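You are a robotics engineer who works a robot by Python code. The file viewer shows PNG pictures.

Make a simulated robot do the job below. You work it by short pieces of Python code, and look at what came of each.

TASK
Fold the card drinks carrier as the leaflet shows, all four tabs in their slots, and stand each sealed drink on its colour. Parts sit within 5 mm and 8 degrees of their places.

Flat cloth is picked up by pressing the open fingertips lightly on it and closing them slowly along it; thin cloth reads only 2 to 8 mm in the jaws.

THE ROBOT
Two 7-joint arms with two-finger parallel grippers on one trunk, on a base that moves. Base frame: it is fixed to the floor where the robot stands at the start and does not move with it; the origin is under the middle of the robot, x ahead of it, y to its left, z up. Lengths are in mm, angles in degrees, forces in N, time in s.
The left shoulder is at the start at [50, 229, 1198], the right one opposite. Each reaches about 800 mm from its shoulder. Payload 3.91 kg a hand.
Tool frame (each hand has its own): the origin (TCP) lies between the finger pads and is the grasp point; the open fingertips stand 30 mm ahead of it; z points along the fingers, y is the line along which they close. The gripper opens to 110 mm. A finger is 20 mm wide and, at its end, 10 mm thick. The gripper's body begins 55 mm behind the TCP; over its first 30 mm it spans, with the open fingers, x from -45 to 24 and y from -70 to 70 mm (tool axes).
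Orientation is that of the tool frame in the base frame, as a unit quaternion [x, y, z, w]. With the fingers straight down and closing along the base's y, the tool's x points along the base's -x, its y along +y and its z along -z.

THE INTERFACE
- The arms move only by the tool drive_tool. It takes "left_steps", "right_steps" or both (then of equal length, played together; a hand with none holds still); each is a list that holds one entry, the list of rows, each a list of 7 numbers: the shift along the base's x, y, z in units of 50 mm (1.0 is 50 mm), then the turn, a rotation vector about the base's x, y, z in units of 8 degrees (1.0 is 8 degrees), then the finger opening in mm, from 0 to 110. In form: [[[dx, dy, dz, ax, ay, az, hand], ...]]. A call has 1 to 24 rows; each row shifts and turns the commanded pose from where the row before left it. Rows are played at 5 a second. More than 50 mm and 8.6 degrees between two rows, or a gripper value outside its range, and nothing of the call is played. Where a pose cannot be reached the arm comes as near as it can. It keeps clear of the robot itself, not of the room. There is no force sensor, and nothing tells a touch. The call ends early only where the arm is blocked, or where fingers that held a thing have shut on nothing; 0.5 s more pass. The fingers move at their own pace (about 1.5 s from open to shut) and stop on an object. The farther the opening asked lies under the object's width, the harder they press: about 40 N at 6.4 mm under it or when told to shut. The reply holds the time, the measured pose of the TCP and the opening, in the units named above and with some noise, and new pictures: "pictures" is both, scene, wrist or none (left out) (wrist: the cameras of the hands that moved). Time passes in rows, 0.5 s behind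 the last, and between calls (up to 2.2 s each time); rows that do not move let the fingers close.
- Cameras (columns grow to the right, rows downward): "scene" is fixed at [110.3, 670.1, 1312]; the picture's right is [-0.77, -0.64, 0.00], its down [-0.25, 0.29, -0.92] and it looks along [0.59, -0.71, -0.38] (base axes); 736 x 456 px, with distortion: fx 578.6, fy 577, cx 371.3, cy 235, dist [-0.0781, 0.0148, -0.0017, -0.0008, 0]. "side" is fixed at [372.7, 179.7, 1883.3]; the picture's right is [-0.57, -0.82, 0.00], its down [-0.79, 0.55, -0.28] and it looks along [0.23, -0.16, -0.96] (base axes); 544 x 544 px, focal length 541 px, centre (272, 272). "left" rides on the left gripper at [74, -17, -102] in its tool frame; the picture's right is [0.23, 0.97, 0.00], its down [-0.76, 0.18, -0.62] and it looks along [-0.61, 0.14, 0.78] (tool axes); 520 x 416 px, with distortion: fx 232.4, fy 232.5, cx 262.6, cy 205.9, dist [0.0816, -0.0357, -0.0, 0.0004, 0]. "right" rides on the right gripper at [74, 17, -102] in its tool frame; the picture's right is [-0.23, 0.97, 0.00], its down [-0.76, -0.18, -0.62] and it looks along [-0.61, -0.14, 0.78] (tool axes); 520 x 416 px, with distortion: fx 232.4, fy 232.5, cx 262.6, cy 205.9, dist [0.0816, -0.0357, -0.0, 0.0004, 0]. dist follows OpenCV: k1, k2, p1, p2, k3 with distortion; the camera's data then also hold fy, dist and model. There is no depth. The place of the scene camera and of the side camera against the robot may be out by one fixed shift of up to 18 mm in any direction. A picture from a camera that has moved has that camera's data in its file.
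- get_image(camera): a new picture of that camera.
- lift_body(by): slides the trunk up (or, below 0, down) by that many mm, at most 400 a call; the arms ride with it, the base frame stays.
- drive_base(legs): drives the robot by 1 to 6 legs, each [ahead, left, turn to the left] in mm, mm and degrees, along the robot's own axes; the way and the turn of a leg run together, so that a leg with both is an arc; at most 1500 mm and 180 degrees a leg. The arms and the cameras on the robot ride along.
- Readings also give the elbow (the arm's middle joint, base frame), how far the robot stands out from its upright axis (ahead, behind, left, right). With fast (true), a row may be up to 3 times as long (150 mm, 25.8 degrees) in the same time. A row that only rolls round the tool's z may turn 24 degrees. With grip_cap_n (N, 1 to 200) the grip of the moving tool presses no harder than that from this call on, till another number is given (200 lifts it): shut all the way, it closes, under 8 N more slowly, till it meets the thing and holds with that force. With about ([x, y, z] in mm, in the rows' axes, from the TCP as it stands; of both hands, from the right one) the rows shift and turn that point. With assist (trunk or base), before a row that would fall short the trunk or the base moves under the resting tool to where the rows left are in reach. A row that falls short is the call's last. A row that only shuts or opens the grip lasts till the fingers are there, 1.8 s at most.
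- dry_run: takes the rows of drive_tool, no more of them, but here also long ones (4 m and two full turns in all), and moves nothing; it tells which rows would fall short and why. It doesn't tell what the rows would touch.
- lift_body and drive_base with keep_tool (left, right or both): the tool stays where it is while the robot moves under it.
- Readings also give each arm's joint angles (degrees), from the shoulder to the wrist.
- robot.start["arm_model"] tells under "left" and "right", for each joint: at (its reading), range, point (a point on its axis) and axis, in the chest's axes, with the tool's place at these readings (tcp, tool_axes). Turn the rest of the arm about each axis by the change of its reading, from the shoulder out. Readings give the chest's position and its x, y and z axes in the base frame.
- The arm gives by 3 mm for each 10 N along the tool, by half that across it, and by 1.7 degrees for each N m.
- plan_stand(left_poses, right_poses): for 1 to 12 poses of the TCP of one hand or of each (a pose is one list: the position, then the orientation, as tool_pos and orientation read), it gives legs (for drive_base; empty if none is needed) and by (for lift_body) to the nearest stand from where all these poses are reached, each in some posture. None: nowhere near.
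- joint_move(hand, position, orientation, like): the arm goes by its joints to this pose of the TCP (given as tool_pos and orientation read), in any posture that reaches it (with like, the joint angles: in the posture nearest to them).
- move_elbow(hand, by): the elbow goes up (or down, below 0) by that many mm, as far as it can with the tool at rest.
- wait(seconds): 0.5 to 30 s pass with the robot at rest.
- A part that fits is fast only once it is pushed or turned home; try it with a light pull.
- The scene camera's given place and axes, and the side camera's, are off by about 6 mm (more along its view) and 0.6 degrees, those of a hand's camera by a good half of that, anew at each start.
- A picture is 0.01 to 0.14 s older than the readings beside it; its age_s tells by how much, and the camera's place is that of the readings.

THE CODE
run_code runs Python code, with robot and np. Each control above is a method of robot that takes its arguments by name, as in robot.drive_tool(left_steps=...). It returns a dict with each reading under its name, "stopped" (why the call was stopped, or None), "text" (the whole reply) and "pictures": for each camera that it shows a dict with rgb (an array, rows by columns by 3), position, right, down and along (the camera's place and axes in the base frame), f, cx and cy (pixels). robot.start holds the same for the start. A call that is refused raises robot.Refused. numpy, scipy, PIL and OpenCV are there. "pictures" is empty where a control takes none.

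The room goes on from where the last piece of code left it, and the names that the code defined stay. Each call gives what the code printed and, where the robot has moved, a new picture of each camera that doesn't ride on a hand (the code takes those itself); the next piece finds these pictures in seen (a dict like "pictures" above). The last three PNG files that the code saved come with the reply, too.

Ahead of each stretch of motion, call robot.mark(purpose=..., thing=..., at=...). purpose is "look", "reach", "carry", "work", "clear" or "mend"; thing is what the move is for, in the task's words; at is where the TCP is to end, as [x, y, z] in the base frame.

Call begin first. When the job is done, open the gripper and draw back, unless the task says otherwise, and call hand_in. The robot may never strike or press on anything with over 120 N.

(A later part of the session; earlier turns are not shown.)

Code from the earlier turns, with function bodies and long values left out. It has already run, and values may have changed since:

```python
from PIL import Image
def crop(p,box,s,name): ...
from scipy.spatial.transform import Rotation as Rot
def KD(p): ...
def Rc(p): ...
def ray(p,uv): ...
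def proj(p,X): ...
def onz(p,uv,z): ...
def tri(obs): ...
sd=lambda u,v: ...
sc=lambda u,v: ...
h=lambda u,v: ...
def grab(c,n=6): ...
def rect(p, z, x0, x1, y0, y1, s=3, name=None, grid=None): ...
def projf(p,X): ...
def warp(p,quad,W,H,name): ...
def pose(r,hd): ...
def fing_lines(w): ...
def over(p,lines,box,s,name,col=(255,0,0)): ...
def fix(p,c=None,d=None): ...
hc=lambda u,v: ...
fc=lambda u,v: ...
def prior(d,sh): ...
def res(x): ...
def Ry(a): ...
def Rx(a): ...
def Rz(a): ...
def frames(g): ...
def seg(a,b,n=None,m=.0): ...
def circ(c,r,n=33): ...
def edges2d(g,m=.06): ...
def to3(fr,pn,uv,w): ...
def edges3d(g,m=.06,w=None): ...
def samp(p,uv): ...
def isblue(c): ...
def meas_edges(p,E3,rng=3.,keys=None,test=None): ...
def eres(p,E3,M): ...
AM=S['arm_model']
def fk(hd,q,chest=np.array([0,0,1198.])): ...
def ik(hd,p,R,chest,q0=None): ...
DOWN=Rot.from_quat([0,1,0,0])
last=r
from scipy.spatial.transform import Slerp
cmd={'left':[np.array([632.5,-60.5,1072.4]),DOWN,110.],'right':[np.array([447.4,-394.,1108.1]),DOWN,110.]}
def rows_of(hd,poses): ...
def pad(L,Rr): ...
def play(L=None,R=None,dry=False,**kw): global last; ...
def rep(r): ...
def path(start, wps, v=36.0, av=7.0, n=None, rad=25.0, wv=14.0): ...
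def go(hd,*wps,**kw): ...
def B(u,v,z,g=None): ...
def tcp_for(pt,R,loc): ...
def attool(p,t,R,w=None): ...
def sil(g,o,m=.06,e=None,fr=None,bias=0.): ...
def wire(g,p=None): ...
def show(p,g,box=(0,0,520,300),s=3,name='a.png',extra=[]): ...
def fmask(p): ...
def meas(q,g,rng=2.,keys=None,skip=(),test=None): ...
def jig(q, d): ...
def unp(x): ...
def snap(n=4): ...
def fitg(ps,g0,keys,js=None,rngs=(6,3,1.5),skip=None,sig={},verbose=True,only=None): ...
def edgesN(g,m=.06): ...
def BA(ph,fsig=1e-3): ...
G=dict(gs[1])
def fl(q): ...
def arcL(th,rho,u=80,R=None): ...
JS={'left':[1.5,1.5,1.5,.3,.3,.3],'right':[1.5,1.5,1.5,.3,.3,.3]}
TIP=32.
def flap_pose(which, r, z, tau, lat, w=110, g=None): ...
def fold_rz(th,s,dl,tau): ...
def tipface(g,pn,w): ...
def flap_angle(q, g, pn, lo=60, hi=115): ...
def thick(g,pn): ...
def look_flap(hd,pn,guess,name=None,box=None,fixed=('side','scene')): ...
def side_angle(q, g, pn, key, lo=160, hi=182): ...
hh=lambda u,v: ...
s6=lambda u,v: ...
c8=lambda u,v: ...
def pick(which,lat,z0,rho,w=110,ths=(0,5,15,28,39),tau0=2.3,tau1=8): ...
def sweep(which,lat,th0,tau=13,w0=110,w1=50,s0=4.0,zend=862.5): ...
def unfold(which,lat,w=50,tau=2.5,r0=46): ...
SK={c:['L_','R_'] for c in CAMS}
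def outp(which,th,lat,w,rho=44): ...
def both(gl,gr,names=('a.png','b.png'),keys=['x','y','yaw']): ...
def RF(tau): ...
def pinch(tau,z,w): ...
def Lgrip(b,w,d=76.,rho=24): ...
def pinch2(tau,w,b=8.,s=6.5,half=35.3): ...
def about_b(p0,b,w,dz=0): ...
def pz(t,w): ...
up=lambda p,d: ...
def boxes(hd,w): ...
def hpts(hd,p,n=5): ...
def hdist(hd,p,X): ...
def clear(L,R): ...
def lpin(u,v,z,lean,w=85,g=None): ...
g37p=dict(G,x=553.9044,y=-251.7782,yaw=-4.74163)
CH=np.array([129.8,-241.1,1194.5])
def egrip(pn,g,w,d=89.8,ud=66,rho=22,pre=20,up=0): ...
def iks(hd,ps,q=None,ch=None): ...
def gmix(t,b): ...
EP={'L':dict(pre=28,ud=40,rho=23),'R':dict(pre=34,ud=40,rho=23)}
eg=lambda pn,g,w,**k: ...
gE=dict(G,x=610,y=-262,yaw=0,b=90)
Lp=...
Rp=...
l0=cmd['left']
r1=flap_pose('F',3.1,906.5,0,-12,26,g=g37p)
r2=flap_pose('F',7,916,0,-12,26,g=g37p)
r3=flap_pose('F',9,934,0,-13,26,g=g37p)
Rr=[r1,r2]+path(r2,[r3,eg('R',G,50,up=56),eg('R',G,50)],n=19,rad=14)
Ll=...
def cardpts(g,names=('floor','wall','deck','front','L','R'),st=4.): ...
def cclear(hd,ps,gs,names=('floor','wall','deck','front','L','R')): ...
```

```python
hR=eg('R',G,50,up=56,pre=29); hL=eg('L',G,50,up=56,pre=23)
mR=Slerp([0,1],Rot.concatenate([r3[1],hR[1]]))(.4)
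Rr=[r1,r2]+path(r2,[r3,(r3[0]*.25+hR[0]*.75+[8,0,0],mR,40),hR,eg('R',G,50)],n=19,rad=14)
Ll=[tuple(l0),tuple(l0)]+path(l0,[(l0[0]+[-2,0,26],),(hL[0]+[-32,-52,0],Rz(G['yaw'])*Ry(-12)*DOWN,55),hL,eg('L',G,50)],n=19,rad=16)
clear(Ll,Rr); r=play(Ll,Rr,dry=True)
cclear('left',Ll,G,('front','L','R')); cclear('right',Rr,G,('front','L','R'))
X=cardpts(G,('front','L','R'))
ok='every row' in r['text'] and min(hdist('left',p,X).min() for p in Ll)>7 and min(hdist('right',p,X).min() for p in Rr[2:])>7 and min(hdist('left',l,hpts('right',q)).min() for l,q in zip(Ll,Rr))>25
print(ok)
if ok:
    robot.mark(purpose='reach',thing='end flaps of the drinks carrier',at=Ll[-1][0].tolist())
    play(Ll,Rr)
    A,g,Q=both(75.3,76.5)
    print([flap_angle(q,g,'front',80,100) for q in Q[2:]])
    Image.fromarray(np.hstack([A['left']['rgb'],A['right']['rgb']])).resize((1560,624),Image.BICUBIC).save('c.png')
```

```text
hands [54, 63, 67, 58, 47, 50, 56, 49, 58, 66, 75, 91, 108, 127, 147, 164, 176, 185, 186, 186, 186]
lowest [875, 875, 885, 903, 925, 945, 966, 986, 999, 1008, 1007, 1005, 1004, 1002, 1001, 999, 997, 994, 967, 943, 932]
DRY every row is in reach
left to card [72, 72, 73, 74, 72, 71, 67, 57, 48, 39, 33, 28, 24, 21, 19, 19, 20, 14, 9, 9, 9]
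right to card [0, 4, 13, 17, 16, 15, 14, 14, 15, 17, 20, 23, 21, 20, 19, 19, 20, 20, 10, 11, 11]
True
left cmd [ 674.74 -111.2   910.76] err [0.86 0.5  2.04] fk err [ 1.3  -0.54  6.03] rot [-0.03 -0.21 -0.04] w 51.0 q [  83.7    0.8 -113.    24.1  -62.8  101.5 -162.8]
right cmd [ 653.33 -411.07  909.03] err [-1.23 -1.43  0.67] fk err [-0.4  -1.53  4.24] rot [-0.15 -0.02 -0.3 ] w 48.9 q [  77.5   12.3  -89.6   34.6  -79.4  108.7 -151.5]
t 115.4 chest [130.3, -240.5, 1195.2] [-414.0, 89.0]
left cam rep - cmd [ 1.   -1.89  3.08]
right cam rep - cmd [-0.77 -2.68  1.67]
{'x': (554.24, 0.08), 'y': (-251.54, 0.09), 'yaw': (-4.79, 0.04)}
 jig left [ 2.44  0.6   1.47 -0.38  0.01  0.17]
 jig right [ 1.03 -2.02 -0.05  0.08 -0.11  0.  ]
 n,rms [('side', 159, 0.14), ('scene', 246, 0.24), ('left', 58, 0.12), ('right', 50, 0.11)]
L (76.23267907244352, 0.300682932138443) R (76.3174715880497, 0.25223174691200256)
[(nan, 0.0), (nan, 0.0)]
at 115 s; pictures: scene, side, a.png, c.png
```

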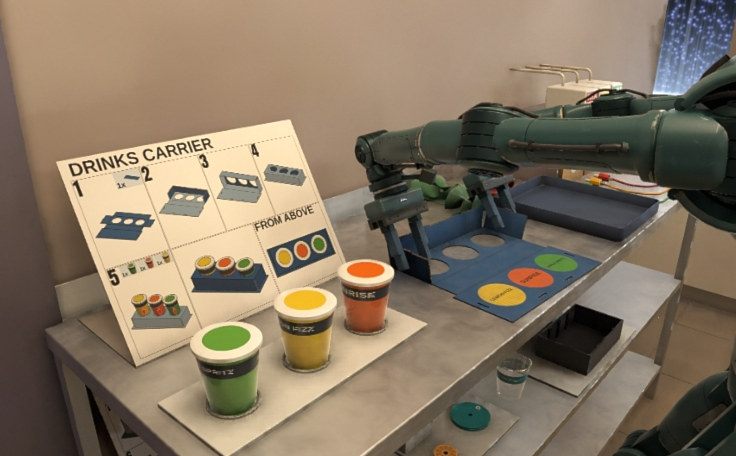

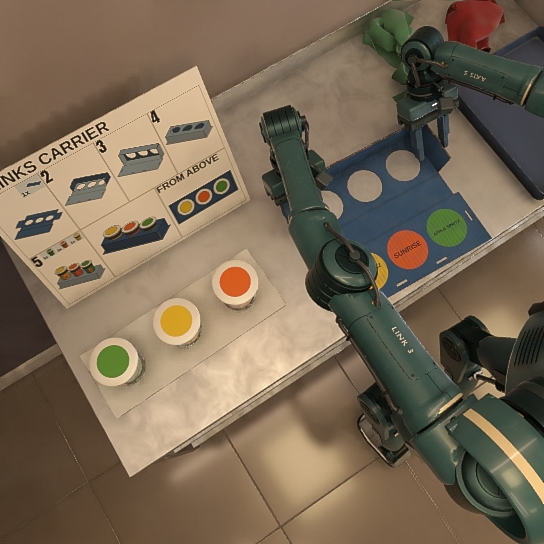

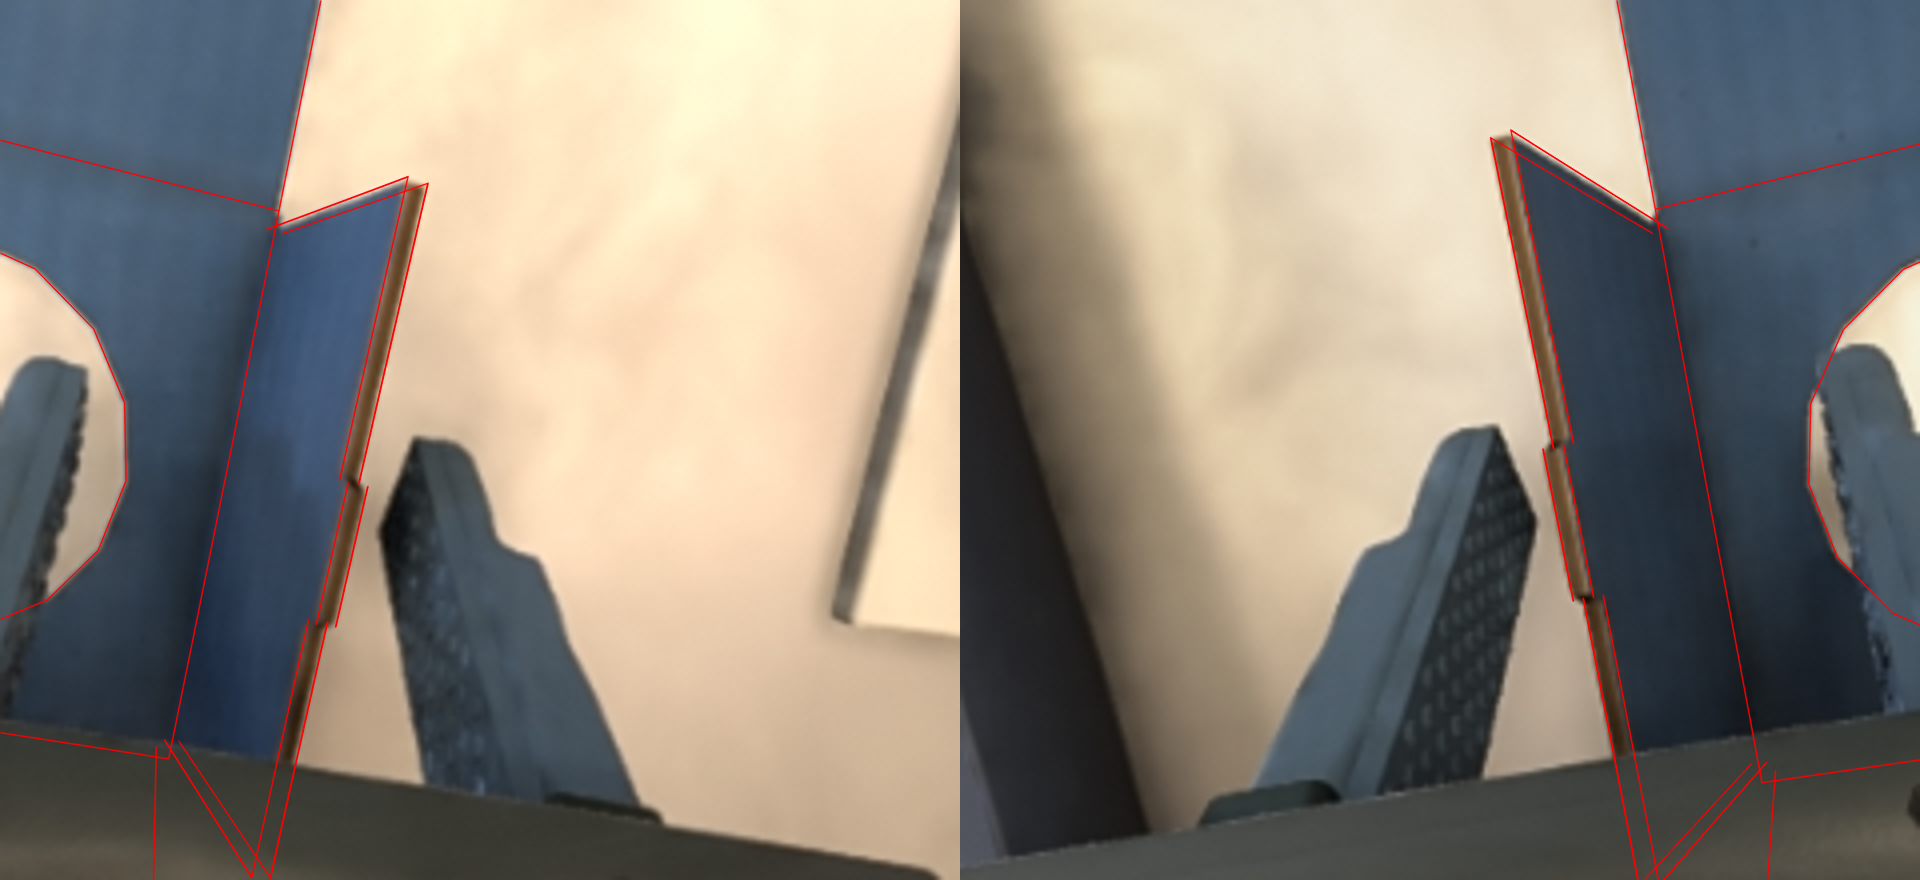

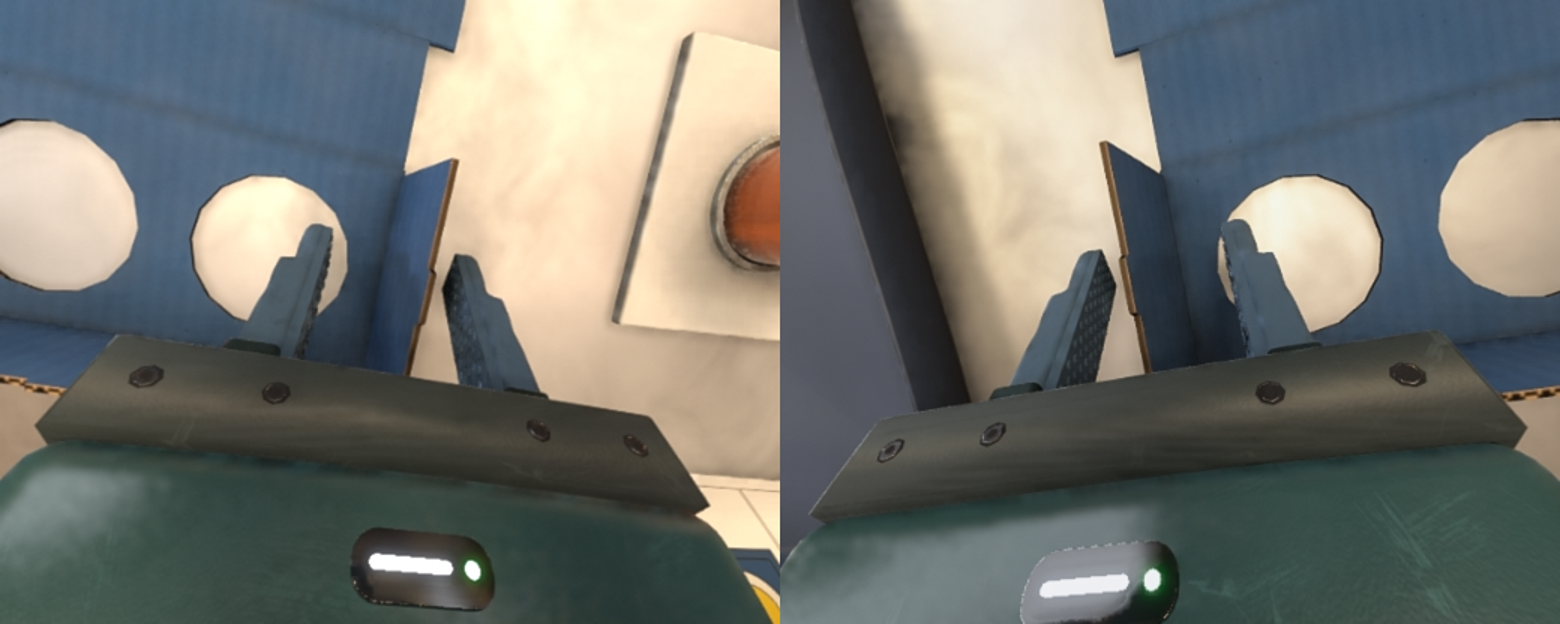

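```python
G0=dict(G); G.update(x=g['x'],y=g['y'],yaw=g['yaw'])
pL=eg('L',G,0); pR=eg('R',G,0); pL=(pL[0]+[0,-.1,0],pL[1],0); pR=(pR[0]+[0,1.5,0],pR[1],0)
ws=[38,29,21,14,0,0]
robot.mark(purpose='work',thing='end flaps of the drinks carrier',at=pL[0].tolist())
play([(pL[0],pL[1],w) for w in ws],[(pR[0],pR[1],w) for w in ws],grip_cap_n=25)
A,g,Q=both(90,90)
Image.fromarray(np.hstack([A['left']['rgb'],A['right']['rgb']])).resize((1560,624),Image.BICUBIC).save('c.png')
g2,Q=fitg([A['side'],A['scene'],A['left'],A['right']],g,['x','y','yaw','b','c'],js=JS,skip=SK)
```

```text
left cmd [ 675.01 -110.92  910.76] err [1.09 0.62 1.64] fk err [1.55 0.44 5.29] rot [ 0.11 -0.22 -0.27] w 2.3 q [  83.5    0.5 -113.1   23.3  -63.   101.7 -163.6]
right cmd [ 652.79 -409.13  909.03] err [-2.19 -0.37  1.37] fk err [-1.65 -0.82  3.99] rot [-0.26 -0.12 -0.11] w 2.4 q [  77.4   12.5  -89.5   35.6  -79.3  108.6 -150.6]
t 118.3 chest [130.3, -240.4, 1195.2] [-414.0, 89.0]
left cam rep - cmd [ 1.26 -1.73  2.68]
right cam rep - cmd [-1.57 -1.23  0.87]
{'x': (553.96, 0.08), 'y': (-251.14, 0.09), 'yaw': (-4.65, 0.04)}
 jig left [ 2.6   0.83  1.08 -0.38  0.01  0.  ]
 jig right [ 0.31 -0.54  0.23  0.05 -0.07  0.16]
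 n,rms [('side', 158, 0.14), ('scene', 245, 0.28), ('left', 63, 0.11), ('right', 56, 0.12)]
L (89.86227263838897, 0.2704533338546753) R (90.26787509052052, 0.2416449338197708)
{'x': (554.04, 0.08), 'y': (-251.22, 0.1), 'yaw': (-4.68, 0.04), 'b': (-0.35, 0.15), 'c': (89.93, 0.45)}
 jig left [ 2.86  0.68  0.74 -0.37  0.16 -0.03]
 jig right [ 0.36 -0.69 -0.05  0.04  0.05  0.12]
 n,rms [('side', 161, 0.15), ('scene', 245, 0.21), ('left', 63, 0.12), ('right', 56, 0.13)]
at 118 s; pictures: scene, side, a.png, c.png
```

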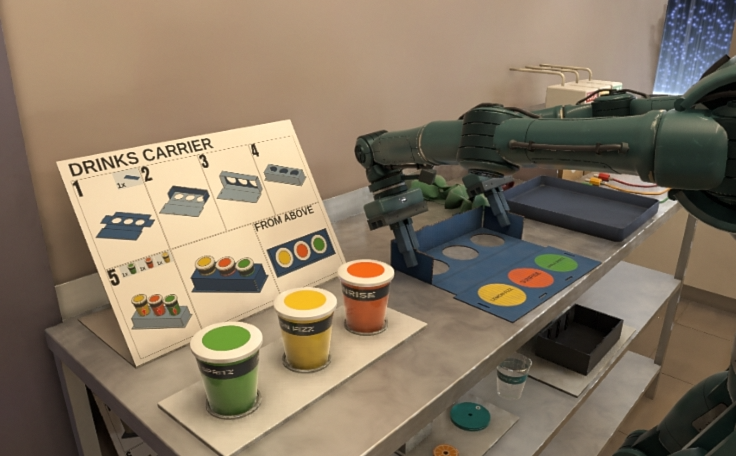

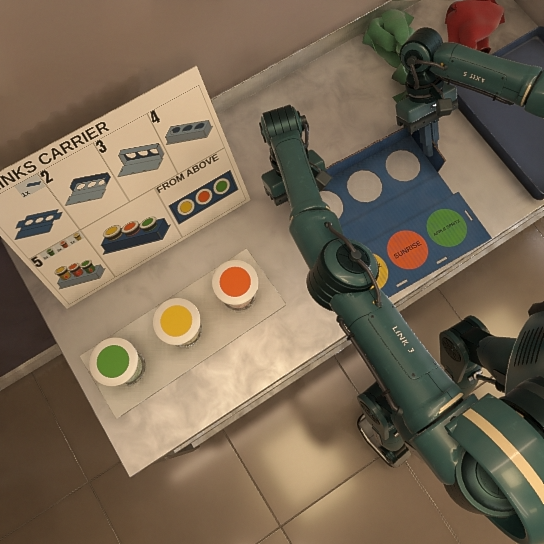

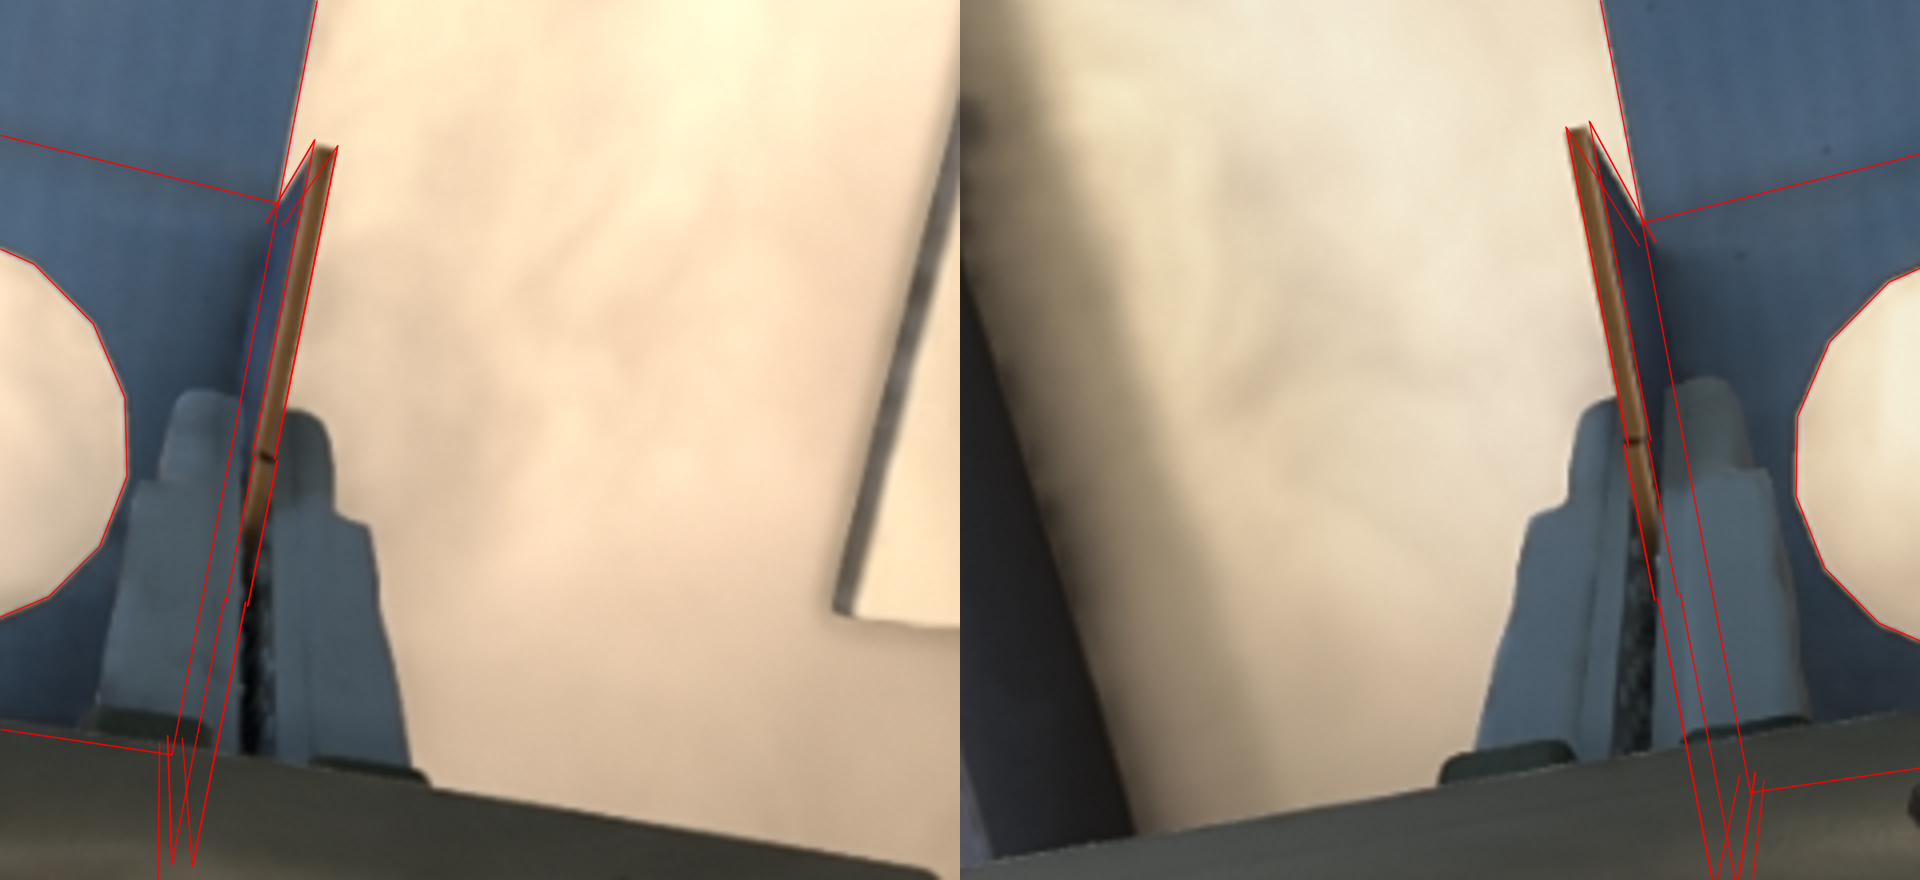

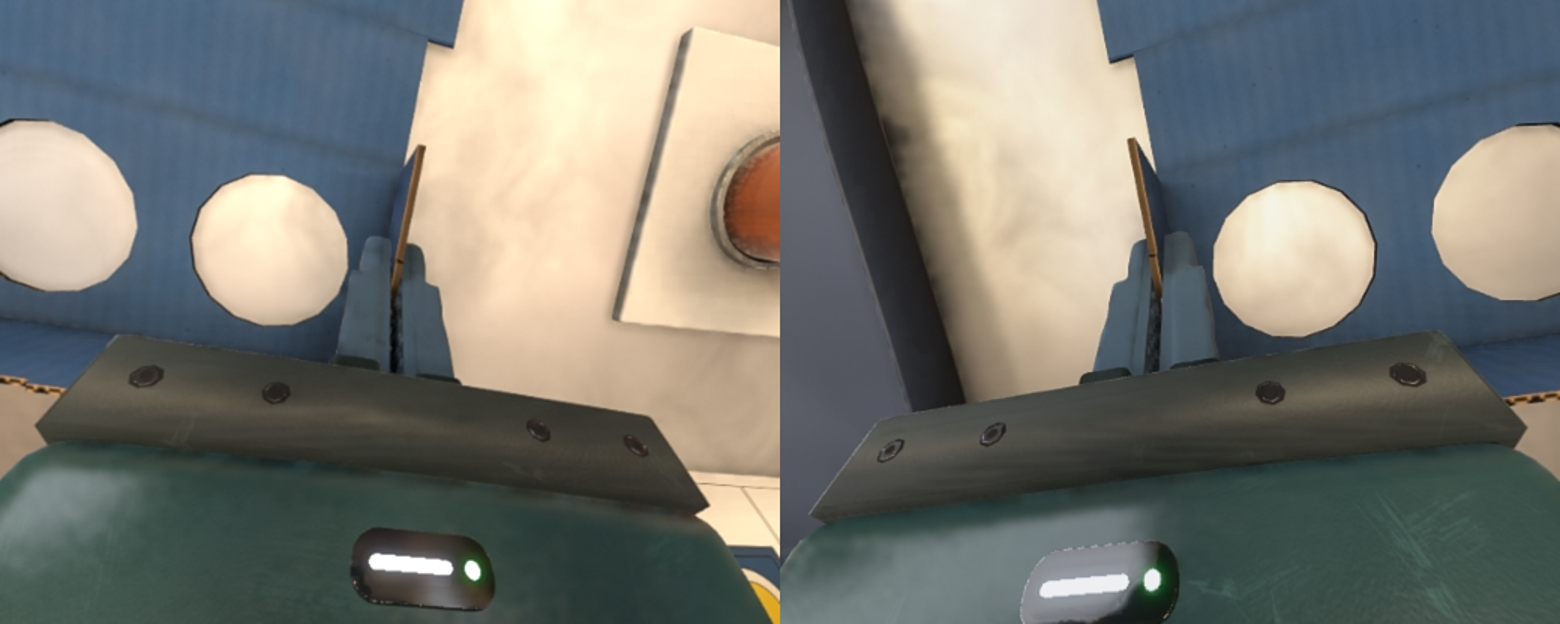

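```python
G.update(x=g['x'],y=g['y'],yaw=g['yaw'],dL=89.9,dR=90.2,c=89.2)
Gp=dict(G); gripL=tuple(cmd['left']); gripR=tuple(cmd['right'])
def with_deck(p,g0,g1,dz=0,w=None):
    o0,R0=frames(g0)['deck']; o1,R1=frames(g1)['deck']; T=R1*R0.inv(); return (o1+T.apply(p[0]-o0)+[0,0,dz],T*p[1],p[2] if w is None else w)
def ease(n):
    sp=np.minimum(1,np.minimum((np.arange(n)+1)*.4,(n-np.arange(n))*.36-.05)); return np.cumsum(sp)/sp.sum()
gE=dict(G,x=602,y=-256,yaw=0)
ts=ease(15); gs=[gmix(t,85*t) for t in ts]
Ll=[with_deck(gripL,Gp,q,min(1,t*4)*.8) for q,t in zip(gs,ts)]; Rr=[with_deck(gripR,Gp,q,min(1,t*4)*.8) for q,t in zip(gs,ts)]
r=play(Ll,Rr,dry=True); clear(Ll,Rr)
if 'every row' not in r['text']:
    gs=[gmix(t,83*t) for t in ts]
    Ll=[with_deck(gripL,Gp,q,min(1,t*4)*.8) for q,t in zip(gs,ts)]; Rr=[with_deck(gripR,Gp,q,min(1,t*4)*.8) for q,t in zip(gs,ts)]
    r=play(Ll,Rr,dry=True)
if 'every row' in r['text']:
    robot.mark(purpose='work',thing='deck of the drinks carrier',at=Ll[-1][0].tolist())
    play(Ll,Rr)
    A=snap(); print(gs[-1]['b'])
    g,Q=fitg([A['side'],A['scene'],A['left'],A['right']],gs[-1],['x','y','yaw','a','b','c'],js=JS)
    Image.fromarray(np.hstack([show(Q[2],g,(0,0,520,300),2,None),show(Q[3],g,(0,0,520,300),2,None)])).save('c.png')
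    show(Q[1],g,(340,150,640,350),4,'a.png')
```

```text
DRY every row is in reach
hands [185, 185, 185, 185, 185, 185, 185, 185, 185, 185, 185, 185, 185, 185, 185]
lowest [938, 949, 962, 974, 982, 986, 984, 980, 973, 956, 938, 920, 900, 887, 881]
left cmd [ 609.38 -106.42  920.26] err [0.32 0.22 4.84] fk err [ 0.16 -0.38  7.32] rot [0.21 0.38 1.04] w 2.6 q [ 107.1   18.  -146.5  121.6 -163.2   71.7  -40.1]
right cmd [ 611.27 -405.45  922.12] err [-2.47  0.25  1.88] fk err [-1.16  0.65  5.44] rot [ 0.21 -0.29 -0.14] w 2.6 q [  97.5   38.3 -131.5  122.9 -164.    67.7  -63.4]
t 121.9 chest [128.2, -239.6, 1194.3] [-414.0, 89.0]
left cam rep - cmd [-0.17 -3.95  4.49]
right cam rep - cmd [-0.28  0.28  1.75]
85.0
{'x': (599.24, 0.1), 'y': (-254.32, 0.19), 'yaw': (-0.4, 0.08), 'a': (0.02, 0.52), 'b': (84.38, 0.65), 'c': (87.61, 1.39)}
 jig left [-2.05  0.66  2.55  0.22 -0.67  0.79]
 jig right [-4.15  1.43  0.98 -0.14 -1.49 -0.04]
 n,rms [('side', 67, 0.14), ('scene', 84, 0.2), ('left', 45, 0.31), ('right', 30, 0.36)]
at 122 s; pictures: scene, side, a.png
```

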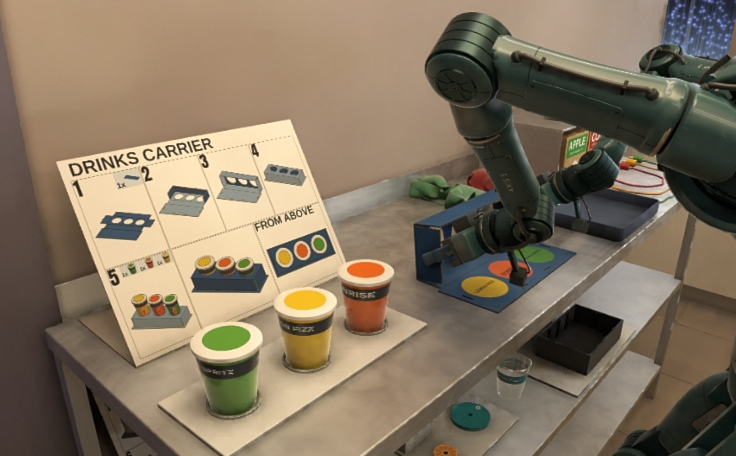

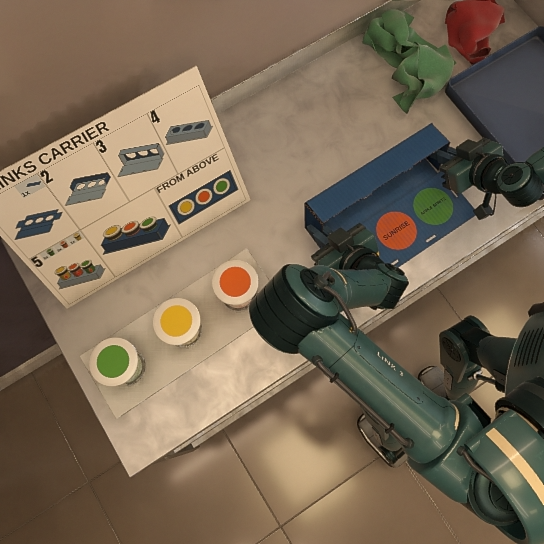

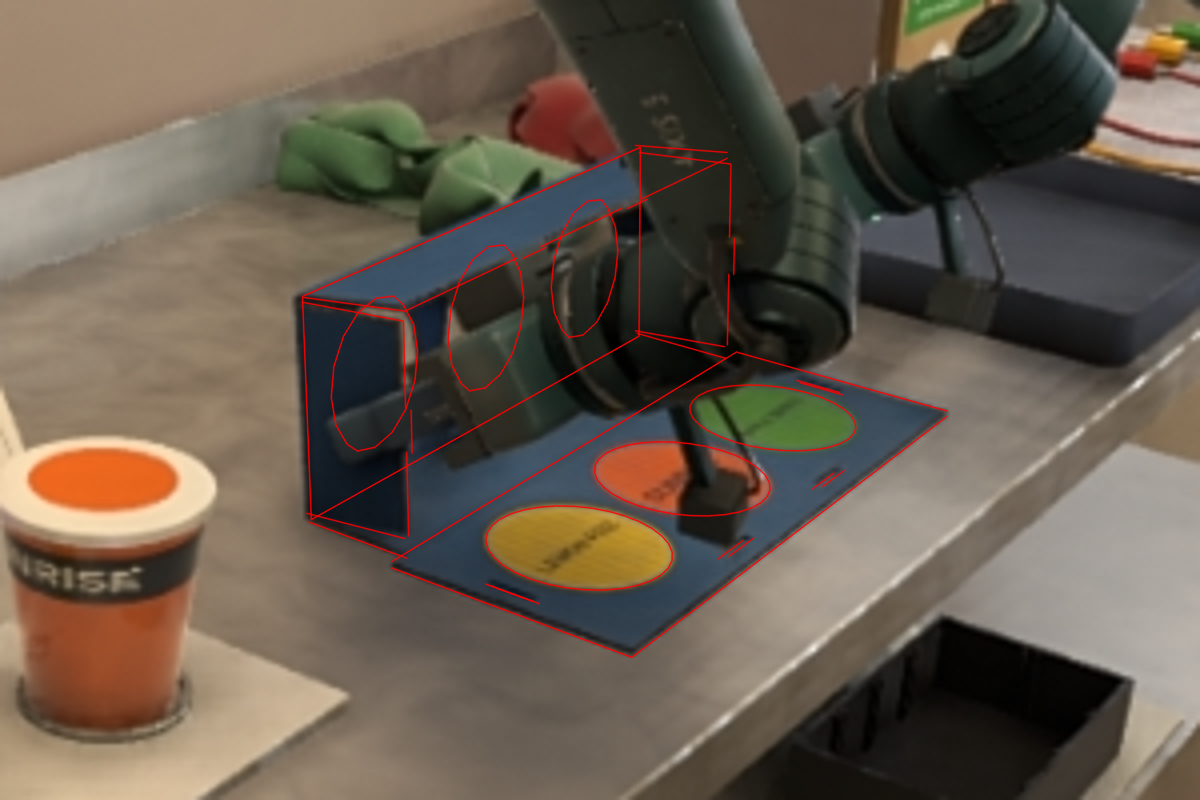

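```python
gs2=[gmix(1,85-(85-43)*t) for t in ease(8)]
Ll=[with_deck(gripL,Gp,q,.8-1.6*t) for q,t in zip(gs2,ease(8))]; Rr=[with_deck(gripR,Gp,q,.8-1.2*t) for q,t in zip(gs2,ease(8))]
robot.mark(purpose='work',thing='deck of the drinks carrier',at=Ll[-1][0].tolist())
play(Ll,Rr)
A=snap()
g,Q=fitg([A['side'],A['scene'],A['left'],A['right']],dict(gs2[-1],x=600,y=-255),['x','y','yaw','a','b','c'],js=JS,skip=SK)
print('L',flap_angle(Q[2],g,'L',80,100),'R',flap_angle(Q[3],g,'R',80,100))
Image.fromarray(np.hstack([show(Q[2],g,(0,0,520,300),2,None),show(Q[3],g,(0,0,520,300),2,None)])).save('b.png')
show(Q[1],g,(340,150,640,350),4,'a.png');
```

```text
left cmd [ 661.36 -106.42  934.17] err [0.24 0.42 4.13] fk err [0.45 0.99 6.86] rot [0.08 0.05 0.01] w 2.7 q [ 104.9   26.8 -124.7   93.   -92.2   55.4 -113.2]
right cmd [ 664.02 -405.45  934.69] err [-3.62 -0.45  0.71] fk err [-2.45  0.02  4.38] rot [-0.32  0.17 -0.5 ] w 2.6 q [ 100.8   31.2 -119.    89.   -87.6   62.3 -122.9]
t 123.9 chest [128.5, -239.8, 1194.6] [-414.0, 89.0]
left cam rep - cmd [ 0.28 -1.05  5.24]
right cam rep - cmd [-1.77  0.08  2.07]
{'x': (599.13, 0.08), 'y': (-255.83, 0.11), 'yaw': (-0.23, 0.05), 'a': (-0.99, 0.24), 'b': (42.92, 0.39), 'c': (89.2, 20.0)}
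 jig left [ 0.07  0.44  2.9  -0.1   0.02 -0.04]
 jig right [-2.56 -0.35  0.65 -0.1   0.01 -0.19]
 n,rms [('side', 151, 0.12), ('scene', 201, 0.2), ('left', 55, 0.25), ('right', 47, 0.41)]
L (90.60799247932079, 0.27187660336494446) R (90.55697290197914, 0.24322843551635742)
at 124 s; pictures: scene, side, a.png
```

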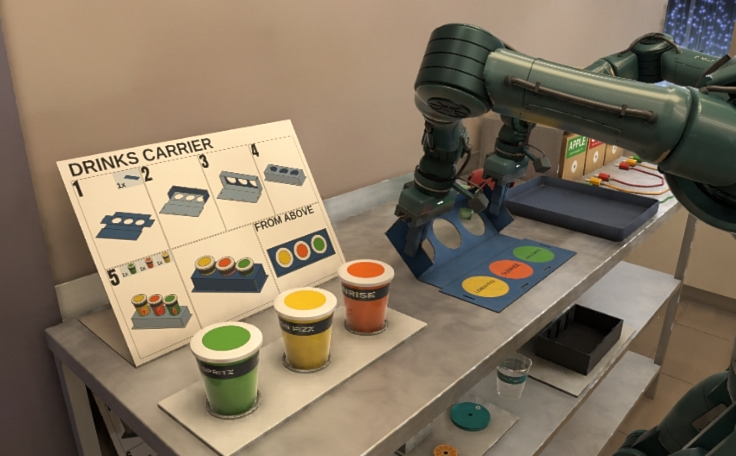

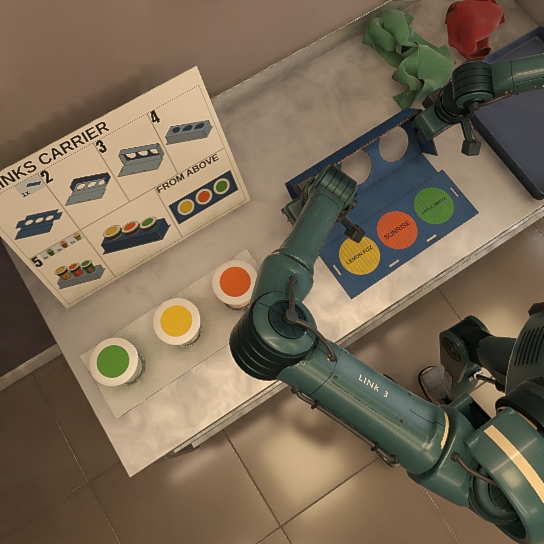

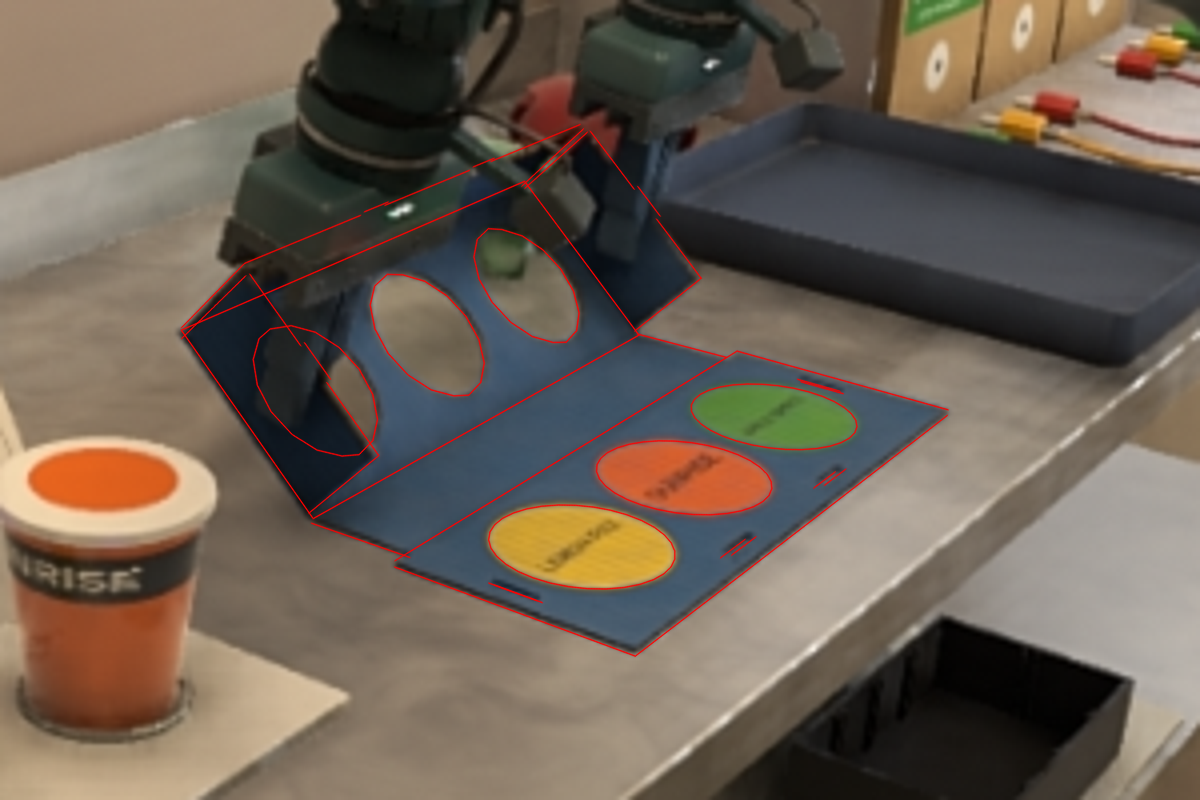

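```python
Ah=A
g,Q=fitg([A['side'],A['scene'],A['left'],A['right']],dict(g,a=0,b=44,ry=1.),['x','y','z','yaw','ry','b'],js=JS,skip=SK)
print('held: L',flap_angle(Q[2],g,'L',80,100),'R',flap_angle(Q[3],g,'R',80,100))
robot.mark(purpose='clear',thing='end flaps of the drinks carrier',at=cmd['left'][0].tolist())
play([(cmd['left'][0],cmd['left'][1],30)],[(cmd['right'][0],cmd['right'][1],30)],grip_cap_n=200)
A=snap()
g,Q=fitg([A['side'],A['scene'],A['left'],A['right']],dict(g,a=0,ry=0,z=G['z']),['x','y','yaw','a','b'],js=JS,skip=SK)
a=flap_angle(Q[2],g,'L',75,100); b=flap_angle(Q[3],g,'R',75,100); print(a,b); g.update(dL=a[0],dR=b[0])
Image.fromarray(np.hstack([over(Q[2],thick(g,'L')+wire(g,Q[2]),(200,30,440,280),4,None),over(Q[3],thick(g,'R')+wire(g,Q[3]),(80,30,320,280),4,None)])).save('p1.png')
Image.fromarray(np.hstack([show(Q[2],g,(0,0,520,300),2,None),show(Q[3],g,(0,0,520,300),2,None)])).save('p2.png')
```

```text
{'x': (599.05, 0.1), 'y': (-255.79, 0.14), 'z': (860.62, 0.14), 'yaw': (-0.24, 0.05), 'ry': (0.43, 0.09), 'b': (42.27, 0.26)}
 jig left [-0.08  0.41  3.13 -0.05  0.06  0.03]
 jig right [-2.69 -0.25  0.82 -0.14  0.02 -0.25]
 n,rms [('side', 151, 0.12), ('scene', 200, 0.18), ('left', 55, 0.25), ('right', 47, 0.41)]
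held: L (90.67439601605855, 0.27284520864486694) R (90.61569367281682, 0.24426497519016266)
left cmd [ 661.36 -106.42  934.17] err [ 0.84 -0.68  1.23] fk err [ 0.63 -0.33  4.51] rot [-0.13  0.07 -0.13] w 30.3 q [ 104.5   26.7 -124.6   92.7  -92.1   55.1 -113.5]
right cmd [ 664.02 -405.45  934.69] err [-3.32  0.95  1.81] fk err [-2.22  0.82  4.82] rot [-0.01 -0.17 -0.02] w 30.2 q [ 100.8   31.4 -118.9   89.3  -87.9   61.9 -123.1]
t 124.8 chest [128.6, -240.1, 1194.0] [-414.0, 89.0]
left cam rep - cmd [ 2.58 -0.65  0.64]
right cam rep - cmd [-3.17  0.48  2.57]
{'x': (598.91, 0.08), 'y': (-255.63, 0.1), 'yaw': (-0.3, 0.05), 'a': (-0.88, 0.24), 'b': (39.93, 0.41)}
 jig left [ 0.92  0.28  0.37 -0.28  0.1  -0.1 ]
 jig right [-2.12  1.44  0.92  0.01 -0.04  0.19]
 n,rms [('side', 152, 0.12), ('scene', 199, 0.21), ('left', 53, 0.15), ('right', 48, 0.45)]
(90.50184674084947, 0.2670055329799652) (90.9221237990322, 0.2561182975769043)
at 125 s; pictures: scene, side, p1.png
```

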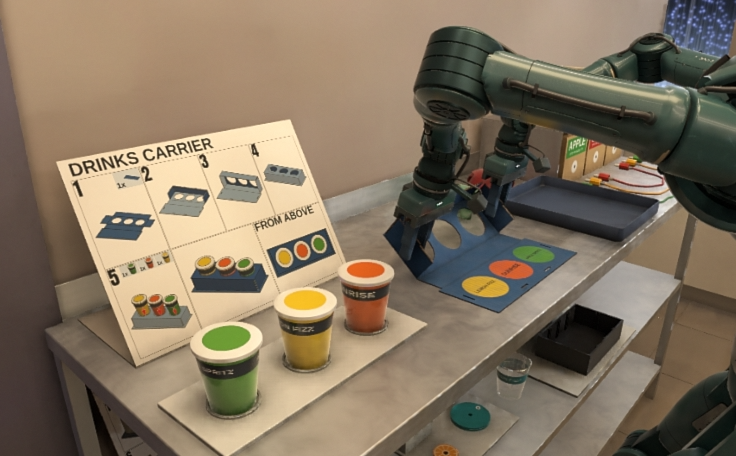

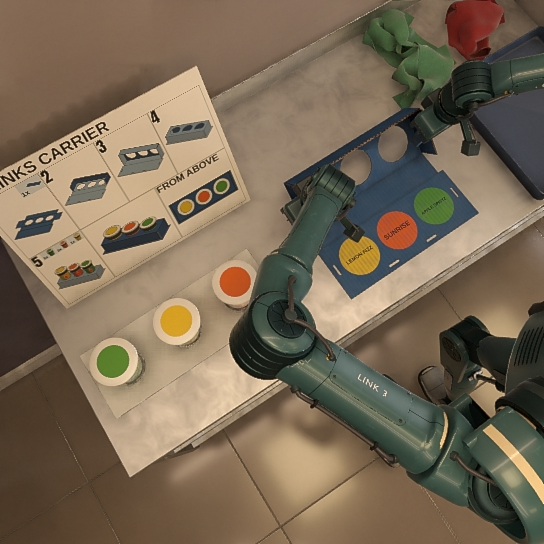

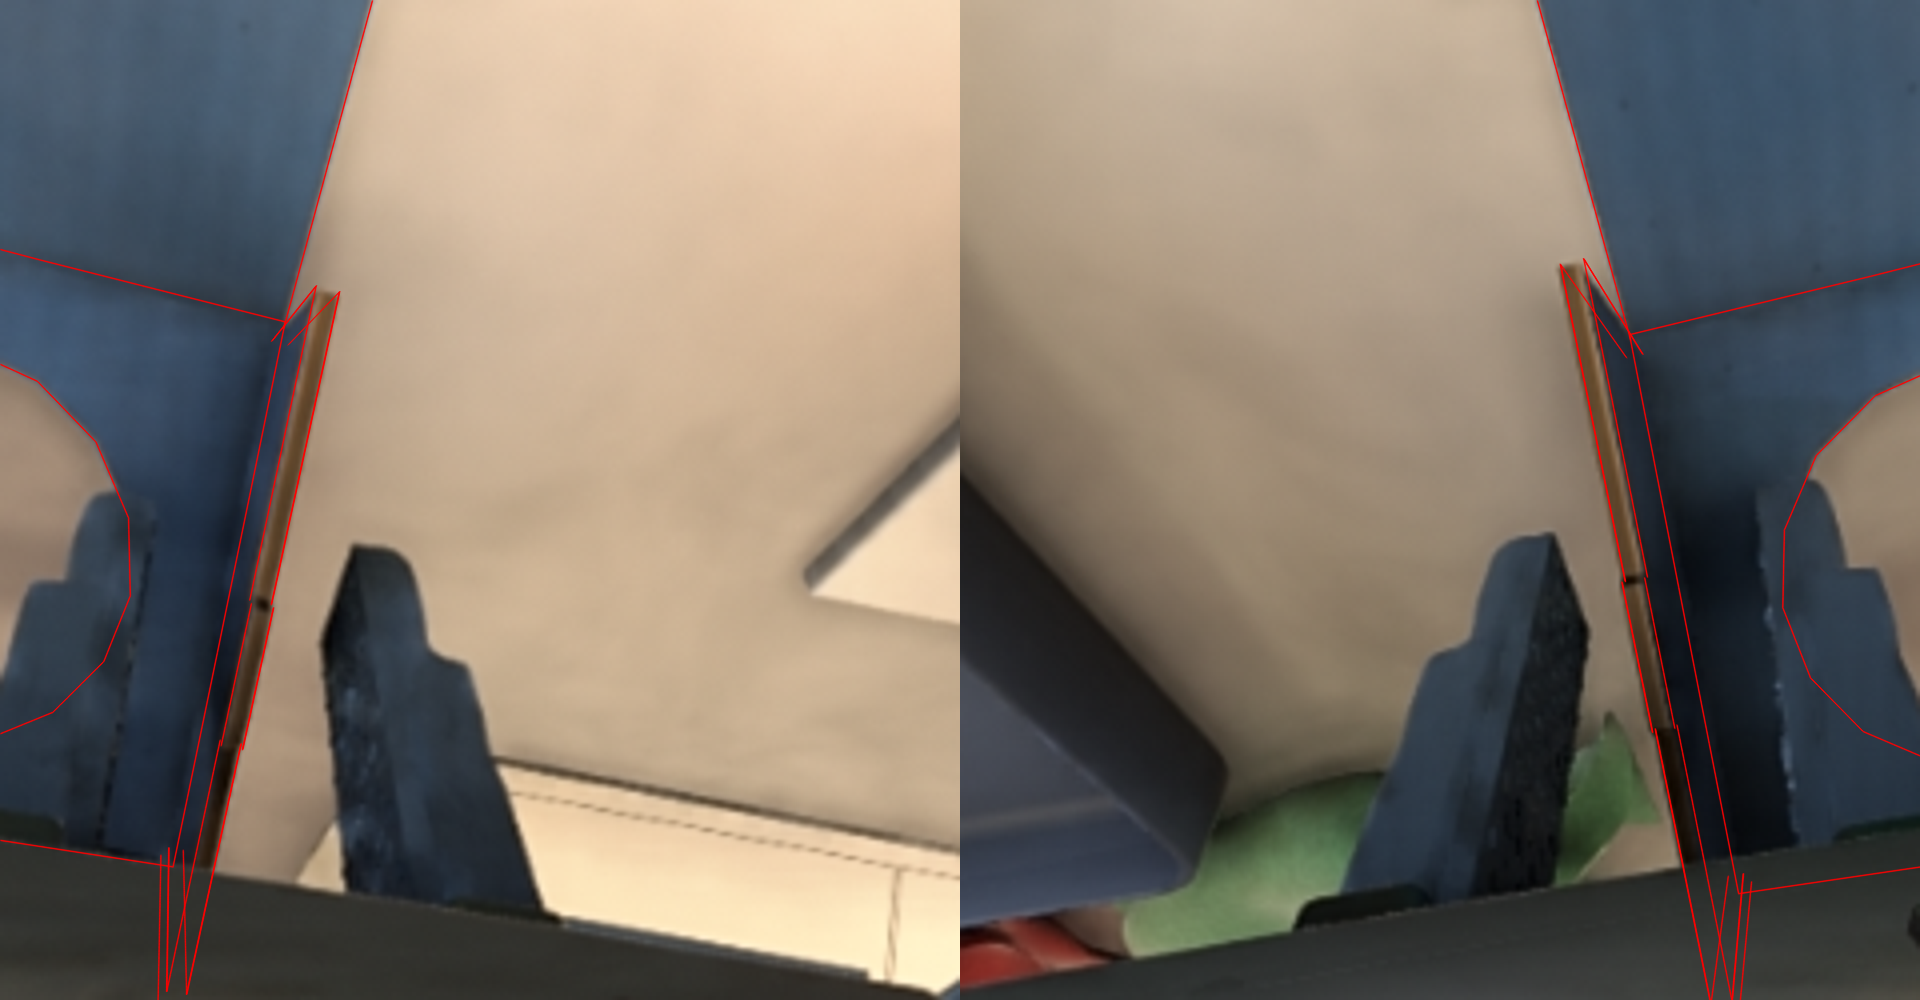

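```python
def edge_off(q,X,dirv,rng=2.5,feat=None,sign=1):
    # offset (mm) along dirv of the strongest edge near the 3-D points X
    ts=np.arange(-rng,rng+.001,.05); mk=fmask(q); out=[]
    feat=feat or (lambda c:c.sum(1))
    for x in X:
        uv=projf(q,x+ts[:,None]*dirv)
        if uv.min()<3 or uv[:,0].max()>516 or uv[:,1].max()>410 or mk[uv[:,1].astype(int),uv[:,0].astype(int)].any(): continue
        f=feat(samp(q,uv)); d=sign*np.gradient(ndi.gaussian_filter1d(f,3)); j=d.argmax(); wj=np.maximum(d-d[j]*.5,0)*(abs(ts-ts[j])<1.0); out.append((ts*wj).sum()/wj.sum())
    return np.array(out)
import scipy.ndimage as ndi
rb=lambda c:(c[:,0]-c[:,2])/(c[:,0]+c[:,2]+20)
def endflap(q,g,pn):
    s=1 if pn=='L' else -1; gg=dict(g,dL=90,dR=90); fr=frames(gg); ev=fr['deck'][1].apply([0,s,0]); us=np.linspace(8,38,16)
    inn=edge_off(q,to3(fr,pn,np.c_[us,np.full(16,s*g['E'])],1.5),ev,2.,lambda c:c[:,0],1); inn2=edge_off(q,to3(fr,pn,np.c_[us,np.full(16,s*g['E'])],1.5),ev,2.,rb,1)
    out=edge_off(q,to3(fr,pn,np.c_[us,np.full(16,s*g['E'])],-1.5),ev,2.,lambda c:c[:,2],1)
    wl=edge_off(q,to3(fr,'wall',np.c_[np.linspace(20,48,16),np.full(16,s*g['W'])],1.5),ev,2.5,lambda c:c[:,0],1)
    cam=fr['deck'][1].inv().apply(q['position']-fr['deck'][0])
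    print(pn,'outward offsets: inner %.2f/%.2f outer %.2f wall edge %.2f'%tuple(np.median(x) for x in(inn,inn2,out,wl)),'cam',cam.round(1))
A=snap(8)
for js in (JS,{'left':[3,3,3,1,1,1],'right':[3,3,3,1,1,1]},{'left':[3,3,3,.1,.1,.1],'right':[3,3,3,.1,.1,.1]}):
    g,Q=fitg([A['side'],A['scene'],A['left'],A['right']],dict(g,a=0),['x','y','yaw','b'],js=js,skip=SK)
    endflap(Q[2],g,'L'); endflap(Q[3],g,'R')
Image.fromarray(np.hstack([show(Q[2],g,(0,0,520,300),2,None),show(Q[3],g,(0,0,520,300),2,None)])).save('p2.png')
Image.fromarray(np.hstack([over(Q[2],[],(250,70,310,140),14,None),over(Q[3],[],(205,70,265,140),14,None)])).save('p3.png')
```

```text
left cam rep - cmd [ 2.58 -0.65  0.64]
right cam rep - cmd [-3.17  0.48  2.57]
{'x': (598.86, 0.08), 'y': (-255.55, 0.1), 'yaw': (-0.29, 0.05), 'b': (38.61, 0.27)}
 jig left [ 0.98  0.21  1.34 -0.15  0.41  0.07]
 jig right [-2.06  1.64  1.7  -0.08  0.09  0.08]
 n,rms [('side', 151, 0.12), ('scene', 199, 0.23), ('left', 53, 0.13), ('right', 48, 0.44)]
L outward offsets: inner -0.66/-0.81 outer -0.59 wall edge -0.07 cam [ 27.1 133.1 178.4]
R outward offsets: inner -0.60/-1.07 outer -0.58 wall edge -0.10 cam [  43.  -129.1  175.8]
{'x': (598.86, 0.08), 'y': (-255.57, 0.11), 'yaw': (-0.29, 0.05), 'b': (38.47, 0.28)}
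 jig left [ 1.27  0.19  1.36 -0.16  0.68  0.07]
 jig right [-1.86  1.69  1.76 -0.12  0.3   0.05]
 n,rms [('side', 151, 0.12), ('scene', 199, 0.23), ('left', 53, 0.14), ('right', 48, 0.46)]
L outward offsets: inner -0.66/-0.80 outer -0.59 wall edge -0.07 cam [ 27.4 133.1 178.4]
R outward offsets: inner -0.66/-1.11 outer -0.62 wall edge -0.10 cam [  43.2 -128.9  175.9]
{'x': (598.87, 0.08), 'y': (-255.54, 0.1), 'yaw': (-0.3, 0.05), 'b': (38.72, 0.22)}
 jig left [ 0.64  0.17  1.33 -0.09  0.05  0.07]
 jig right [-2.19  1.6   1.67 -0.05  0.01  0.08]
 n,rms [('side', 151, 0.12), ('scene', 199, 0.23), ('left', 53, 0.16), ('right', 48, 0.44)]
L outward offsets: inner -0.68/-0.83 outer -0.63 wall edge -0.05 cam [ 26.3 132.9 178.3]
R outward offsets: inner -0.58/-1.04 outer -0.55 wall edge -0.10 cam [  43.  -129.2  175.8]
at 125 s; pictures: p3.png
```

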